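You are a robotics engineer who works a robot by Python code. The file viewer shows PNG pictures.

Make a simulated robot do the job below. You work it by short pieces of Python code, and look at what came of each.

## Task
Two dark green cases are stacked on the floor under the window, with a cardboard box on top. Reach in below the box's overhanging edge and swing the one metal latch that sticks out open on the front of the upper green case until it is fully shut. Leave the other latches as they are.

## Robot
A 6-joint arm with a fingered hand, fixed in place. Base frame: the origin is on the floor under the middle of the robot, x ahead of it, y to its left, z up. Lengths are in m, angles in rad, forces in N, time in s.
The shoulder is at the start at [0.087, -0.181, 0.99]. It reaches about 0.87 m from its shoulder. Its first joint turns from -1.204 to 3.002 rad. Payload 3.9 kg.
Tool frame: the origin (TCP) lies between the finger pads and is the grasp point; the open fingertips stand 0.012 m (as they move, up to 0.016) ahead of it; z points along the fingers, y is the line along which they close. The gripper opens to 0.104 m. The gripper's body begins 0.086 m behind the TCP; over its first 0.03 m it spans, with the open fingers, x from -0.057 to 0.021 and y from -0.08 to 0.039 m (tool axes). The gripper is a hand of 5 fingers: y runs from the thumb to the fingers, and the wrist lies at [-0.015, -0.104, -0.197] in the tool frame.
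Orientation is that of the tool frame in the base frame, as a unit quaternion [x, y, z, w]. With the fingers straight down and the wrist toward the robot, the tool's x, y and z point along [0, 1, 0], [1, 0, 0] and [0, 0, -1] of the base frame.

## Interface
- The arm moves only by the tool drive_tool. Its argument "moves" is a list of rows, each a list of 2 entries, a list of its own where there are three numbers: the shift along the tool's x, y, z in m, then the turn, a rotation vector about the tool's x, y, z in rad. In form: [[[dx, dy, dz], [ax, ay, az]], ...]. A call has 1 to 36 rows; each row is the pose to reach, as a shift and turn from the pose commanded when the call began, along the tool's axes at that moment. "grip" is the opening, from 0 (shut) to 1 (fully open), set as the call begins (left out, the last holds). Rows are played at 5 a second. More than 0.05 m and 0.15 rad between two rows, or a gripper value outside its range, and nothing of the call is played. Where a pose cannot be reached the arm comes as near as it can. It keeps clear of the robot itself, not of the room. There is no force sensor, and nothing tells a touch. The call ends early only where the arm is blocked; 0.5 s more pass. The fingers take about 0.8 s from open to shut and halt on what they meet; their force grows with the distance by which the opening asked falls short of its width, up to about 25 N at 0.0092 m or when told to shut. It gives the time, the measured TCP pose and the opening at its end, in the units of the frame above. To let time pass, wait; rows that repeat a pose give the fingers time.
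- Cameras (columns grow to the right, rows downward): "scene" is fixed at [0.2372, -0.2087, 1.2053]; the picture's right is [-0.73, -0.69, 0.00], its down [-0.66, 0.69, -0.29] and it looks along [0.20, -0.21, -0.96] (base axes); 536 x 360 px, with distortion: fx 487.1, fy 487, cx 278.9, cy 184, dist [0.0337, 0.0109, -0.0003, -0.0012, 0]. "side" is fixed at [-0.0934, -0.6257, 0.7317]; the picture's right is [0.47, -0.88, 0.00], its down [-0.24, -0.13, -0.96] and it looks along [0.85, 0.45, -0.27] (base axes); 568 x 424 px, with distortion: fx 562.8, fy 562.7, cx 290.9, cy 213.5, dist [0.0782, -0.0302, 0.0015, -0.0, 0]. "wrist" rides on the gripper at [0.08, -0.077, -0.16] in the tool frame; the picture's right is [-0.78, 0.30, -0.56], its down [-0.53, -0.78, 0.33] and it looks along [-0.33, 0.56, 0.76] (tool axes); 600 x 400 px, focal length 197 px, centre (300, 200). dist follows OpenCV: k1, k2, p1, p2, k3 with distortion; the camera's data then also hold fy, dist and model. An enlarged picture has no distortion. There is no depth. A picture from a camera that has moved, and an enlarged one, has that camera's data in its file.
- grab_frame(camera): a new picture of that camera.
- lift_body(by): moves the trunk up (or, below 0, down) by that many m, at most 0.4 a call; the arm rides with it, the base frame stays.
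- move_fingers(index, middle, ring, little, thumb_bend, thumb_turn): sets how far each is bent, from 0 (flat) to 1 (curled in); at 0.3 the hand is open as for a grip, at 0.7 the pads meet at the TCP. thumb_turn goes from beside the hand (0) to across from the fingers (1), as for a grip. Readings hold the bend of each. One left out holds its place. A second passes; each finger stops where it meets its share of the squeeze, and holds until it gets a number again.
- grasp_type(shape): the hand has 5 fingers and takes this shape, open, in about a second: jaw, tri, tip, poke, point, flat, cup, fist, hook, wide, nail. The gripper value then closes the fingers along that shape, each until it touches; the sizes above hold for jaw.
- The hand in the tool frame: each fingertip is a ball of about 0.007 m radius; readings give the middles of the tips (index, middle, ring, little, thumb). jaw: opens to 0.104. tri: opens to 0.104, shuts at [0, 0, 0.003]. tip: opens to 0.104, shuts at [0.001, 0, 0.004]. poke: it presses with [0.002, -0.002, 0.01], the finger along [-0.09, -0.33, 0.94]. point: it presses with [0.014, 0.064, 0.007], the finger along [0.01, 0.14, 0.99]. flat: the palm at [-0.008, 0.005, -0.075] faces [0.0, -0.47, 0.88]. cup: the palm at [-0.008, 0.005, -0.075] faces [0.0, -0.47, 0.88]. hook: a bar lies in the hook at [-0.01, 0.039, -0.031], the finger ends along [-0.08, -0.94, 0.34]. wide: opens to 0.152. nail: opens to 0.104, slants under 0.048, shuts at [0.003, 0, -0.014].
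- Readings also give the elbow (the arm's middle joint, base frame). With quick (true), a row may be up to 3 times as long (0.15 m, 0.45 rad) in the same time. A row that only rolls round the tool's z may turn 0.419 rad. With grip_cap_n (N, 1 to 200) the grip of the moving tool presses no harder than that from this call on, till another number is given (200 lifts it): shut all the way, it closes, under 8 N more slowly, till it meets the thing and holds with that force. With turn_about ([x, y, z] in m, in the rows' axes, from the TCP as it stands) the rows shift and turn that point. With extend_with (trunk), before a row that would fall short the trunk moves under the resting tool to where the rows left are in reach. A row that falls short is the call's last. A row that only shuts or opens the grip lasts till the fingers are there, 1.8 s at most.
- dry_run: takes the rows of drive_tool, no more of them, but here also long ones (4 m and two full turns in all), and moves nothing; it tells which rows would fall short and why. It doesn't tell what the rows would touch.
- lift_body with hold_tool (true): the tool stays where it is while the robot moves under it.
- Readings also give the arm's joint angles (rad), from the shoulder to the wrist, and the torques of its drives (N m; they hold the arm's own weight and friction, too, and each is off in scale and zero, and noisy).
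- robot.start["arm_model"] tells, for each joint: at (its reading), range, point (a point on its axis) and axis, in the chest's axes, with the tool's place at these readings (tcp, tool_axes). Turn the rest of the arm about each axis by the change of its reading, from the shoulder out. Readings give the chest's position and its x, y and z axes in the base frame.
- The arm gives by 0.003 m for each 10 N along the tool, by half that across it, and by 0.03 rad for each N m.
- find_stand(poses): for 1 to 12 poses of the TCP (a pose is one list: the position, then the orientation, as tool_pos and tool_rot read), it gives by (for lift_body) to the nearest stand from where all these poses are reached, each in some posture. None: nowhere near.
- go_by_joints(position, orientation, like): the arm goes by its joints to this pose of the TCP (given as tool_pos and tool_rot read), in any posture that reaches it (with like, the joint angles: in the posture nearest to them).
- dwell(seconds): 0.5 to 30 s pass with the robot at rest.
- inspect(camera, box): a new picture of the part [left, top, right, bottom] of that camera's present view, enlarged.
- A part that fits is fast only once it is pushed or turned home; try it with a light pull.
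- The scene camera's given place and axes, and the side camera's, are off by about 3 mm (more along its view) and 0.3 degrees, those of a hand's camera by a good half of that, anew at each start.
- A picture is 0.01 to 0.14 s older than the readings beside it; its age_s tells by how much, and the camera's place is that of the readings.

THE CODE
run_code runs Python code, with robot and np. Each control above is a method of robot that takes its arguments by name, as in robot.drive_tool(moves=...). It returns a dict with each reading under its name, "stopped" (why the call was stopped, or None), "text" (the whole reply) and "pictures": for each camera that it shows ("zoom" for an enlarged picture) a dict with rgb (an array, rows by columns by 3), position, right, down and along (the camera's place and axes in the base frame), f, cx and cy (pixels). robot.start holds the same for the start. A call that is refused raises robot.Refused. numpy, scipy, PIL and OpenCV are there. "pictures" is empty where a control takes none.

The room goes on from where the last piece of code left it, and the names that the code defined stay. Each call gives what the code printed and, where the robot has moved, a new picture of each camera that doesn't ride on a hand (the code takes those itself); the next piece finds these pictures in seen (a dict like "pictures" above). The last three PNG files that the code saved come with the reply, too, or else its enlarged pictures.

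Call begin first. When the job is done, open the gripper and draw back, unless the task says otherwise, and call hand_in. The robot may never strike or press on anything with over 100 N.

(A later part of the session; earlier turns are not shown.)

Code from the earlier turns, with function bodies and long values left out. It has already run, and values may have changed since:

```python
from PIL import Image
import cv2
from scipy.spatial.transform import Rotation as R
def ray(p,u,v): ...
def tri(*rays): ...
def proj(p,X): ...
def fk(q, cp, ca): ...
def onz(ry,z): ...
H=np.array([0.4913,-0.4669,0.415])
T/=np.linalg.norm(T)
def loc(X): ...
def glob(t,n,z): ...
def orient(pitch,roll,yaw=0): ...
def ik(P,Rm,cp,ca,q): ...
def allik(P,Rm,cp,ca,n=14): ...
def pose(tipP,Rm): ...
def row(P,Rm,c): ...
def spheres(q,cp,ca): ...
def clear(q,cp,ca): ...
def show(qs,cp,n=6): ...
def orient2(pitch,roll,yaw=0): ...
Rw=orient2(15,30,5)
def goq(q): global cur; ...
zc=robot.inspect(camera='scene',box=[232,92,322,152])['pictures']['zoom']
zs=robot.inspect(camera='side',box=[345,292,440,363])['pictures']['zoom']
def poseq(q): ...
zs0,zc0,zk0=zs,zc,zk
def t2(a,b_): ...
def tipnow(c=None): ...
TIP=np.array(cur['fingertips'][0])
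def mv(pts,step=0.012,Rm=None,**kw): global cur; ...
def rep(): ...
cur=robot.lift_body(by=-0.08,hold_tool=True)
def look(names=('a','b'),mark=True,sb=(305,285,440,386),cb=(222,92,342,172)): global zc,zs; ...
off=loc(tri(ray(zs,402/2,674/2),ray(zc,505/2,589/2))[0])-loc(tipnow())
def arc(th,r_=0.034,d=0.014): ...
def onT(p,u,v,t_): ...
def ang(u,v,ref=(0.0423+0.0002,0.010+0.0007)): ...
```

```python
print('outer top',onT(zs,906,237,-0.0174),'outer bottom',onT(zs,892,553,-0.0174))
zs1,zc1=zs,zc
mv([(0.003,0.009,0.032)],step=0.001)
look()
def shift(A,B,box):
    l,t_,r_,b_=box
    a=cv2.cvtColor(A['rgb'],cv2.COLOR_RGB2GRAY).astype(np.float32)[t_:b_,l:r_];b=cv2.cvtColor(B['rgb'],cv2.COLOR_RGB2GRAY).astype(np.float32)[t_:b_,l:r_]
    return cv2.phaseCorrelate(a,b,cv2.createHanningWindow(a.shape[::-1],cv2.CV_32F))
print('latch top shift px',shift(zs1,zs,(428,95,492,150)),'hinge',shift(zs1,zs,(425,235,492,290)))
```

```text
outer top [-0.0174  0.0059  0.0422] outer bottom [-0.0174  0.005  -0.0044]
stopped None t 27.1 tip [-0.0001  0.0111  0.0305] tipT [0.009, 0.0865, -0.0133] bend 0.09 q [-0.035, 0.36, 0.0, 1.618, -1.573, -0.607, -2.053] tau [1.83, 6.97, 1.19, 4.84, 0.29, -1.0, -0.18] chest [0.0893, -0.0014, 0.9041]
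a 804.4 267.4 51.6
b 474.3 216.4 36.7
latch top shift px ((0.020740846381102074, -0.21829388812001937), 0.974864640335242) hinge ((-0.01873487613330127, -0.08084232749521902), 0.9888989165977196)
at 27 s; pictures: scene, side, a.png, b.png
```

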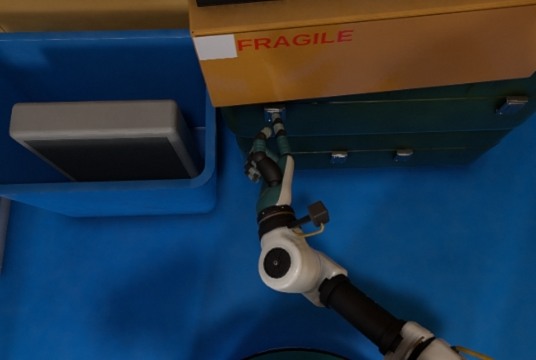

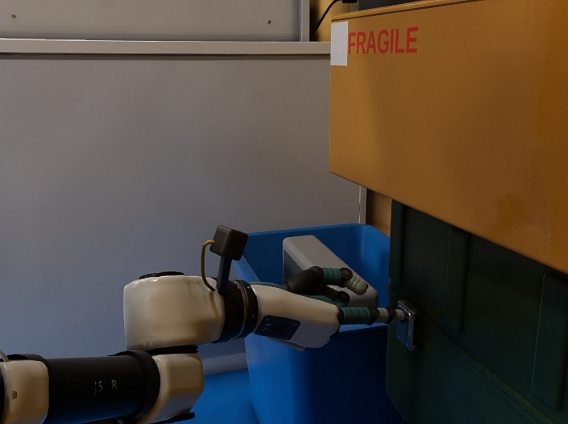

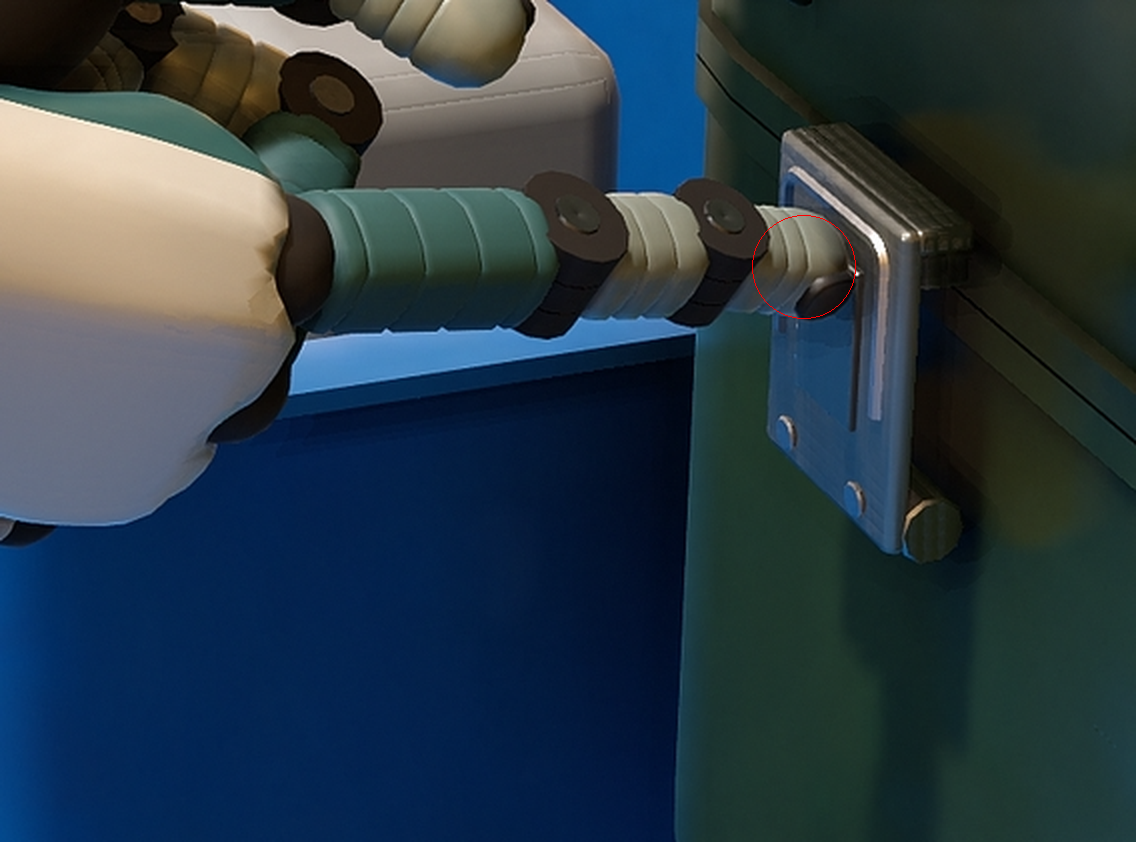

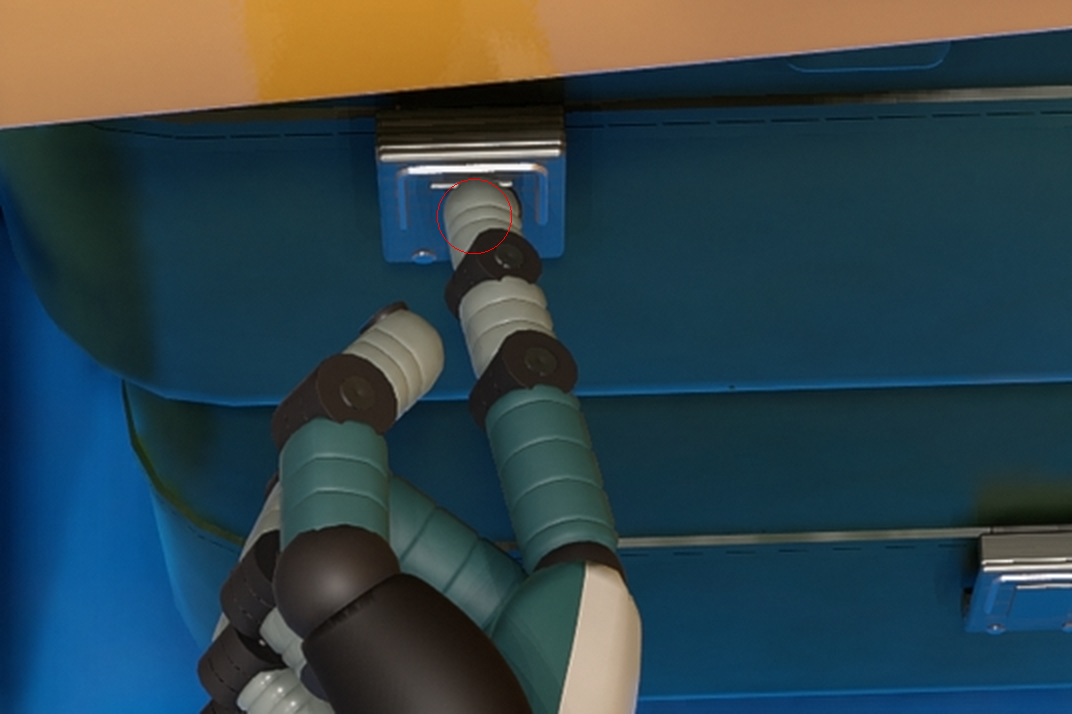

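```python
mv([(0.003,0.03,0.032)],step=0.005)
mv([(0.0,0.09,0.04),(0,0.12,0.06)],step=0.012)
look(mark=False)
print('latch top shift px',shift(zs1,zs,(435,95,492,150)),'hinge',shift(zs1,zs,(425,235,492,290)))
w=robot.inspect(camera='wrist',box=[250,40,520,220]);Image.fromarray(w['pictures']['zoom']['rgb']).save('c.png')
```

```text
stopped None t 28.4 tip [0.0011 0.0243 0.032 ] tipT [0.0093, 0.0861, -0.0139] bend 0.08 q [-0.068, 0.354, 0.0, 1.635, -1.641, -0.613, -1.998] tau [-0.23, 4.76, 1.16, 5.55, -0.45, -0.53, -0.17] chest [0.0899, -0.0021, 0.904]
stopped None t 30.9 tip [-0.002   0.1196  0.0574] tipT [0.0087, 0.0855, -0.0122] bend 0.09 q [-0.286, 0.182, 0.0, 1.862, -1.772, -0.641, -2.039] tau [-3.53, 2.99, 1.22, 5.84, -0.55, -0.55, -0.12] chest [0.0894, -0.0016, 0.9041]
latch top shift px ((-0.10288744558876672, -0.2732405431169269), 0.9858349103397793) hinge ((-0.05234495588525334, -0.04842064789615108), 0.9734328230222066)
at 31 s; pictures: scene, side, a.png, b.png, c.png
```

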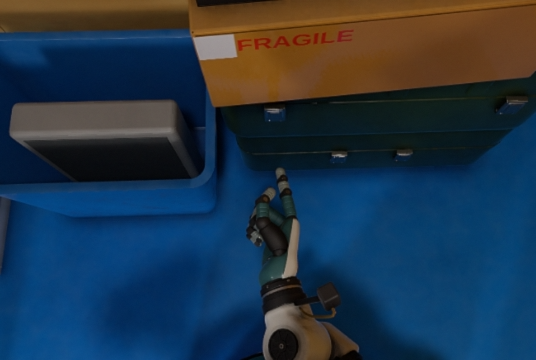

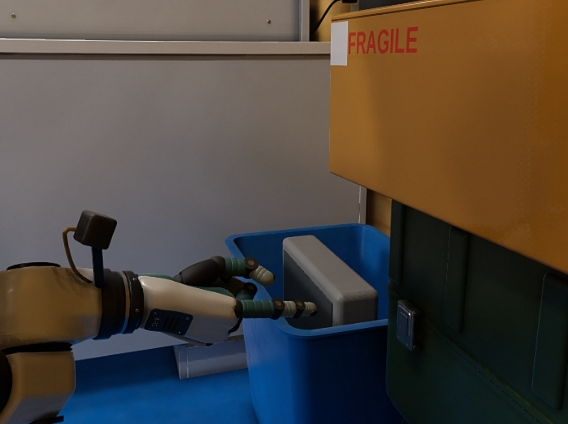

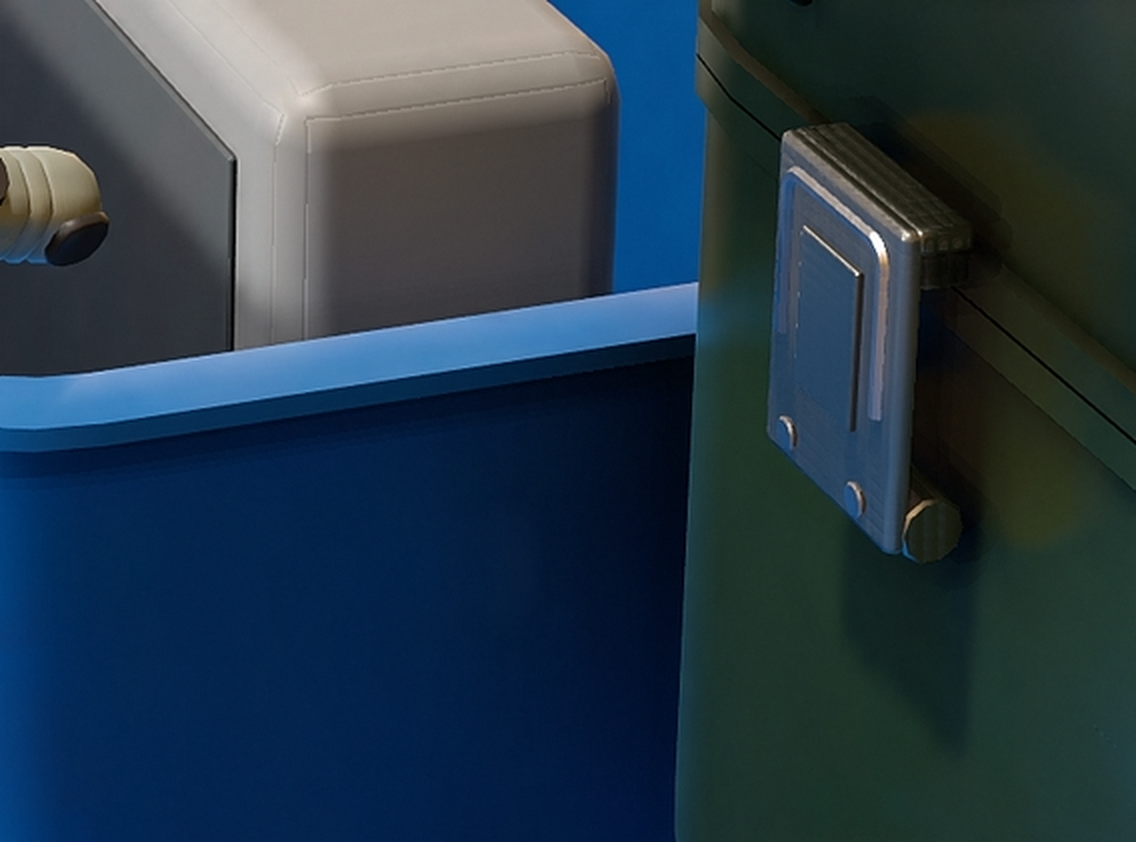

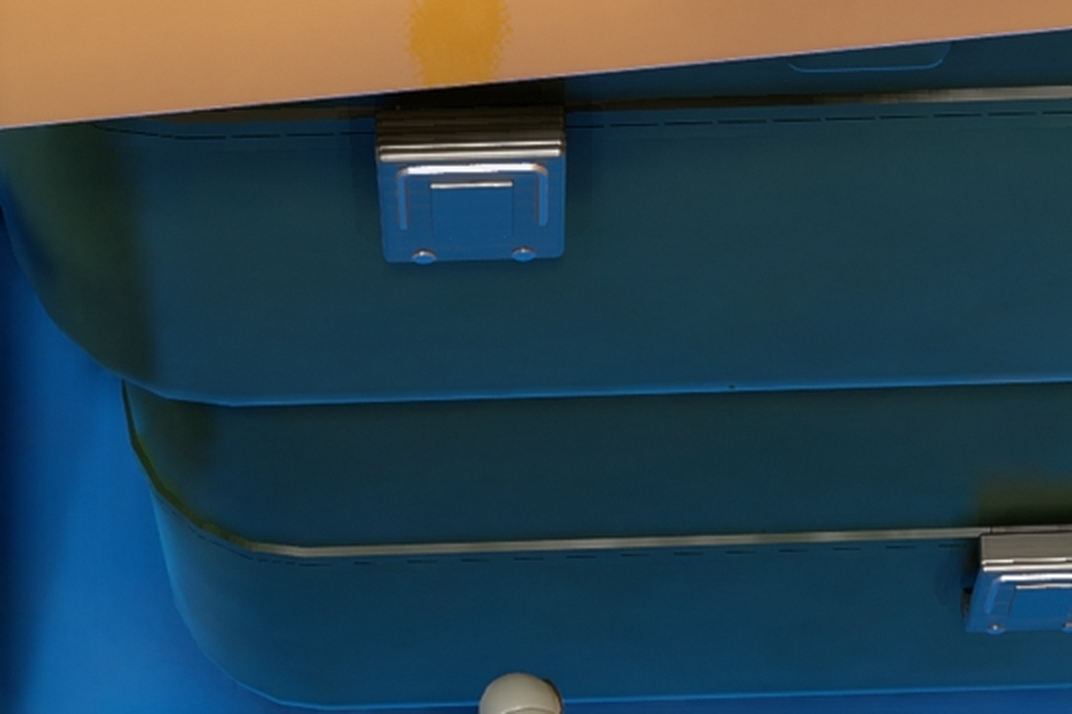

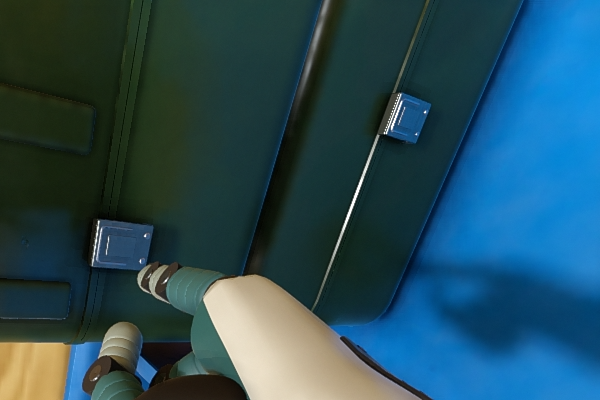

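```python
print(robot.dry_run(moves=[row(glob(0,0.145,0.08)-Rw@TIP,Rw,cur)])['text'])
cur=robot.lift_body(by=0.04);rep()
if not robot.dry_run(moves=[row(glob(0,0.15,0.09)-Rw@TIP,Rw,cur)])['text'].startswith('would'): mv([(0,0.15,0.09)])
cur=robot.grasp_type(shape='jaw');print(cur['width'],loc(np.array(cur['tool_pos'])+R.from_quat(cur['tool_rot']).apply(cur['fingertips'])))
cur=robot.dwell(seconds=3)
look(mark=False)
print('latch top shift px',shift(zs1,zs,(435,95,492,150)))
# tilt of both latches from the scene camera: plate's outer top edge against its bottom edge
def nz(p,u,v,z_): return loc(onz(ray(p,u/2,v/2),H[2]+z_))
print('ours  top',nz(zc,470,156,0.0422),'bottom',nz(zc,474,261,-0.004))
print('other top',nz(zk0,848,322,0.0422),'bottom',nz(zk0,710,462,-0.004))
```

```text
every row is in reach
fingertips at the last pose, as now bent (base frame): [[0.388, -0.367, 0.494], [0.338, -0.278, 0.518], [0.335, -0.267, 0.506], [0.334, -0.262, 0.495], [0.368, -0.325, 0.527]]
stopped None t 32.0 tip [-0.0008  0.1196  0.0958] tipT [0.0087, 0.0855, -0.0122] bend 0.09 q [-0.3, 0.171, 0.0, 1.803, -1.778, -0.625, -2.037] tau [-3.58, 3.01, 1.18, 6.42, -0.36, -0.63, -0.2] chest [0.0704, -0.0017, 0.9525]
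stopped None t 33.0 tip [-0.0038  0.1478  0.0916] tipT [0.0087, 0.0855, -0.0122] bend 0.09 q [-0.353, 0.115, 0.0, 1.812, -1.888, -0.632, -1.977] tau [-4.07, 2.27, 1.26, 6.33, -0.43, -0.61, -0.11] chest [0.0699, -0.0014, 0.9527]
0.0961 [[0.0214 0.1558 0.1062]
 [0.0332 0.1612 0.0939]
 [0.0428 0.1713 0.0829]
 [0.0391 0.1878 0.0681]
 [0.0864 0.2321 0.1613]]
latch top shift px ((-0.08682472347846826, -0.2630111803641455), 0.9480073166555828)
ours  top [0.0004 0.0042 0.0422] bottom [ 0.      0.0049 -0.004 ]
other top [-0.4073  0.0016  0.0422] bottom [-0.4082  0.0018 -0.004 ]
at 37 s; pictures: scene, side, a.png, b.png
```

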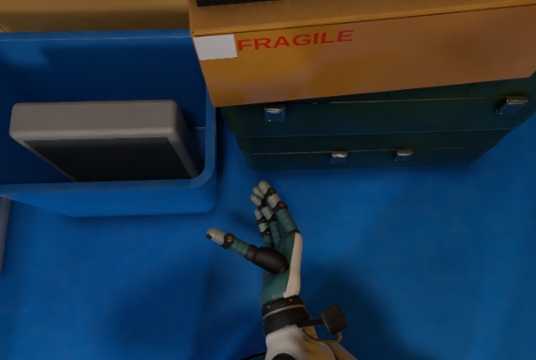

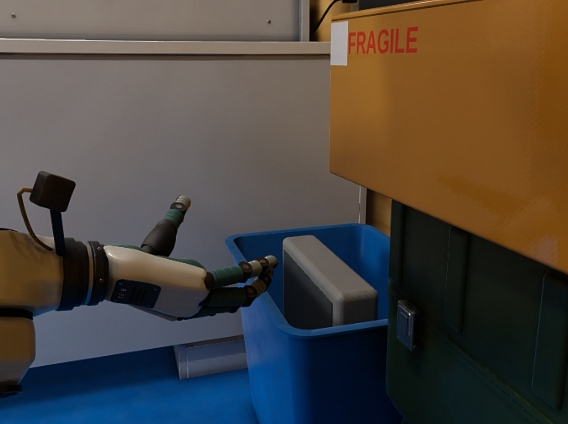

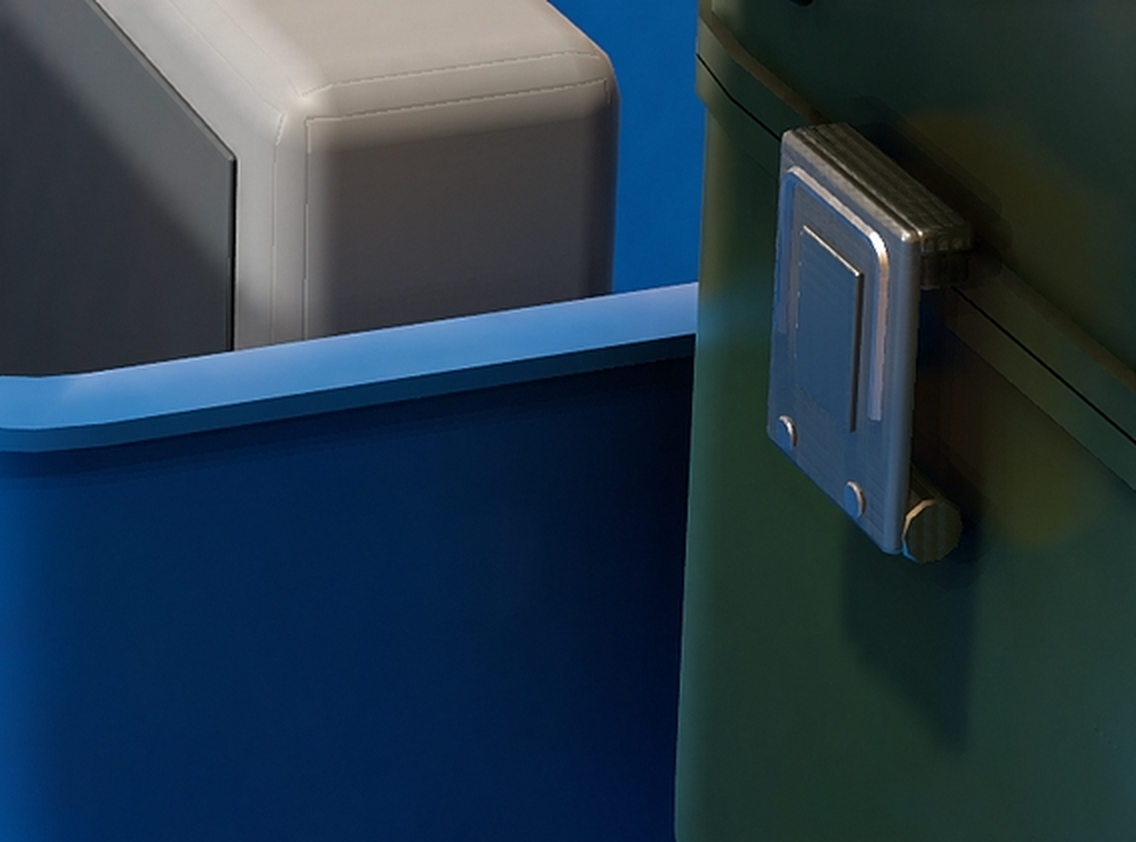

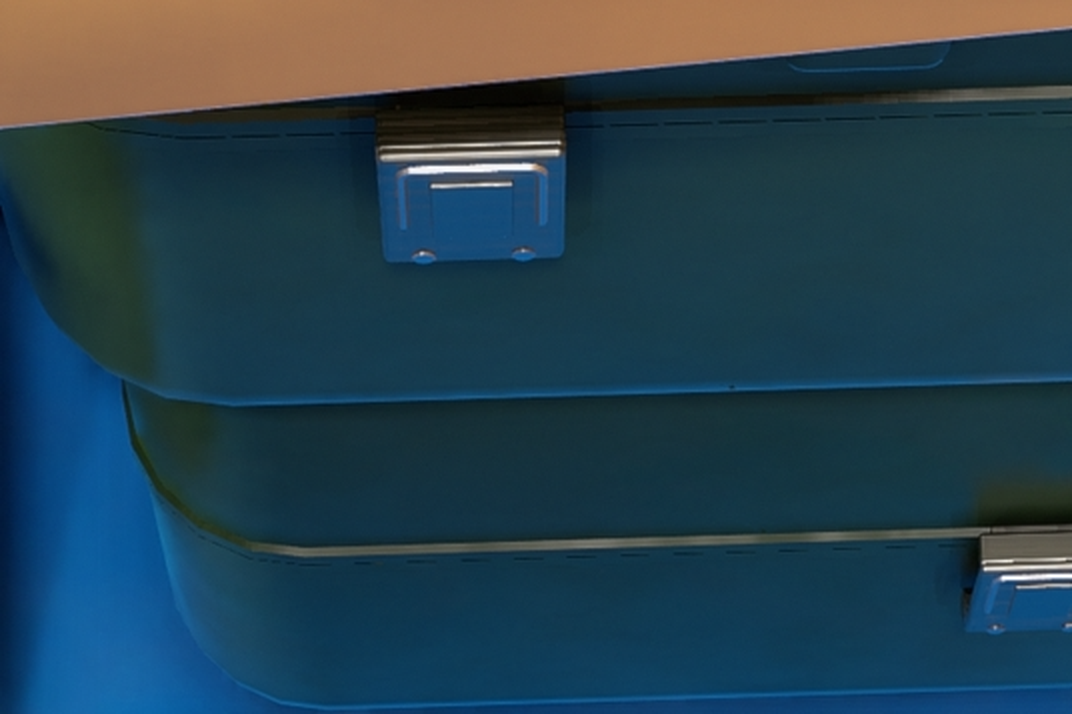

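Request:
hand_in()

```text
Handed in.
```

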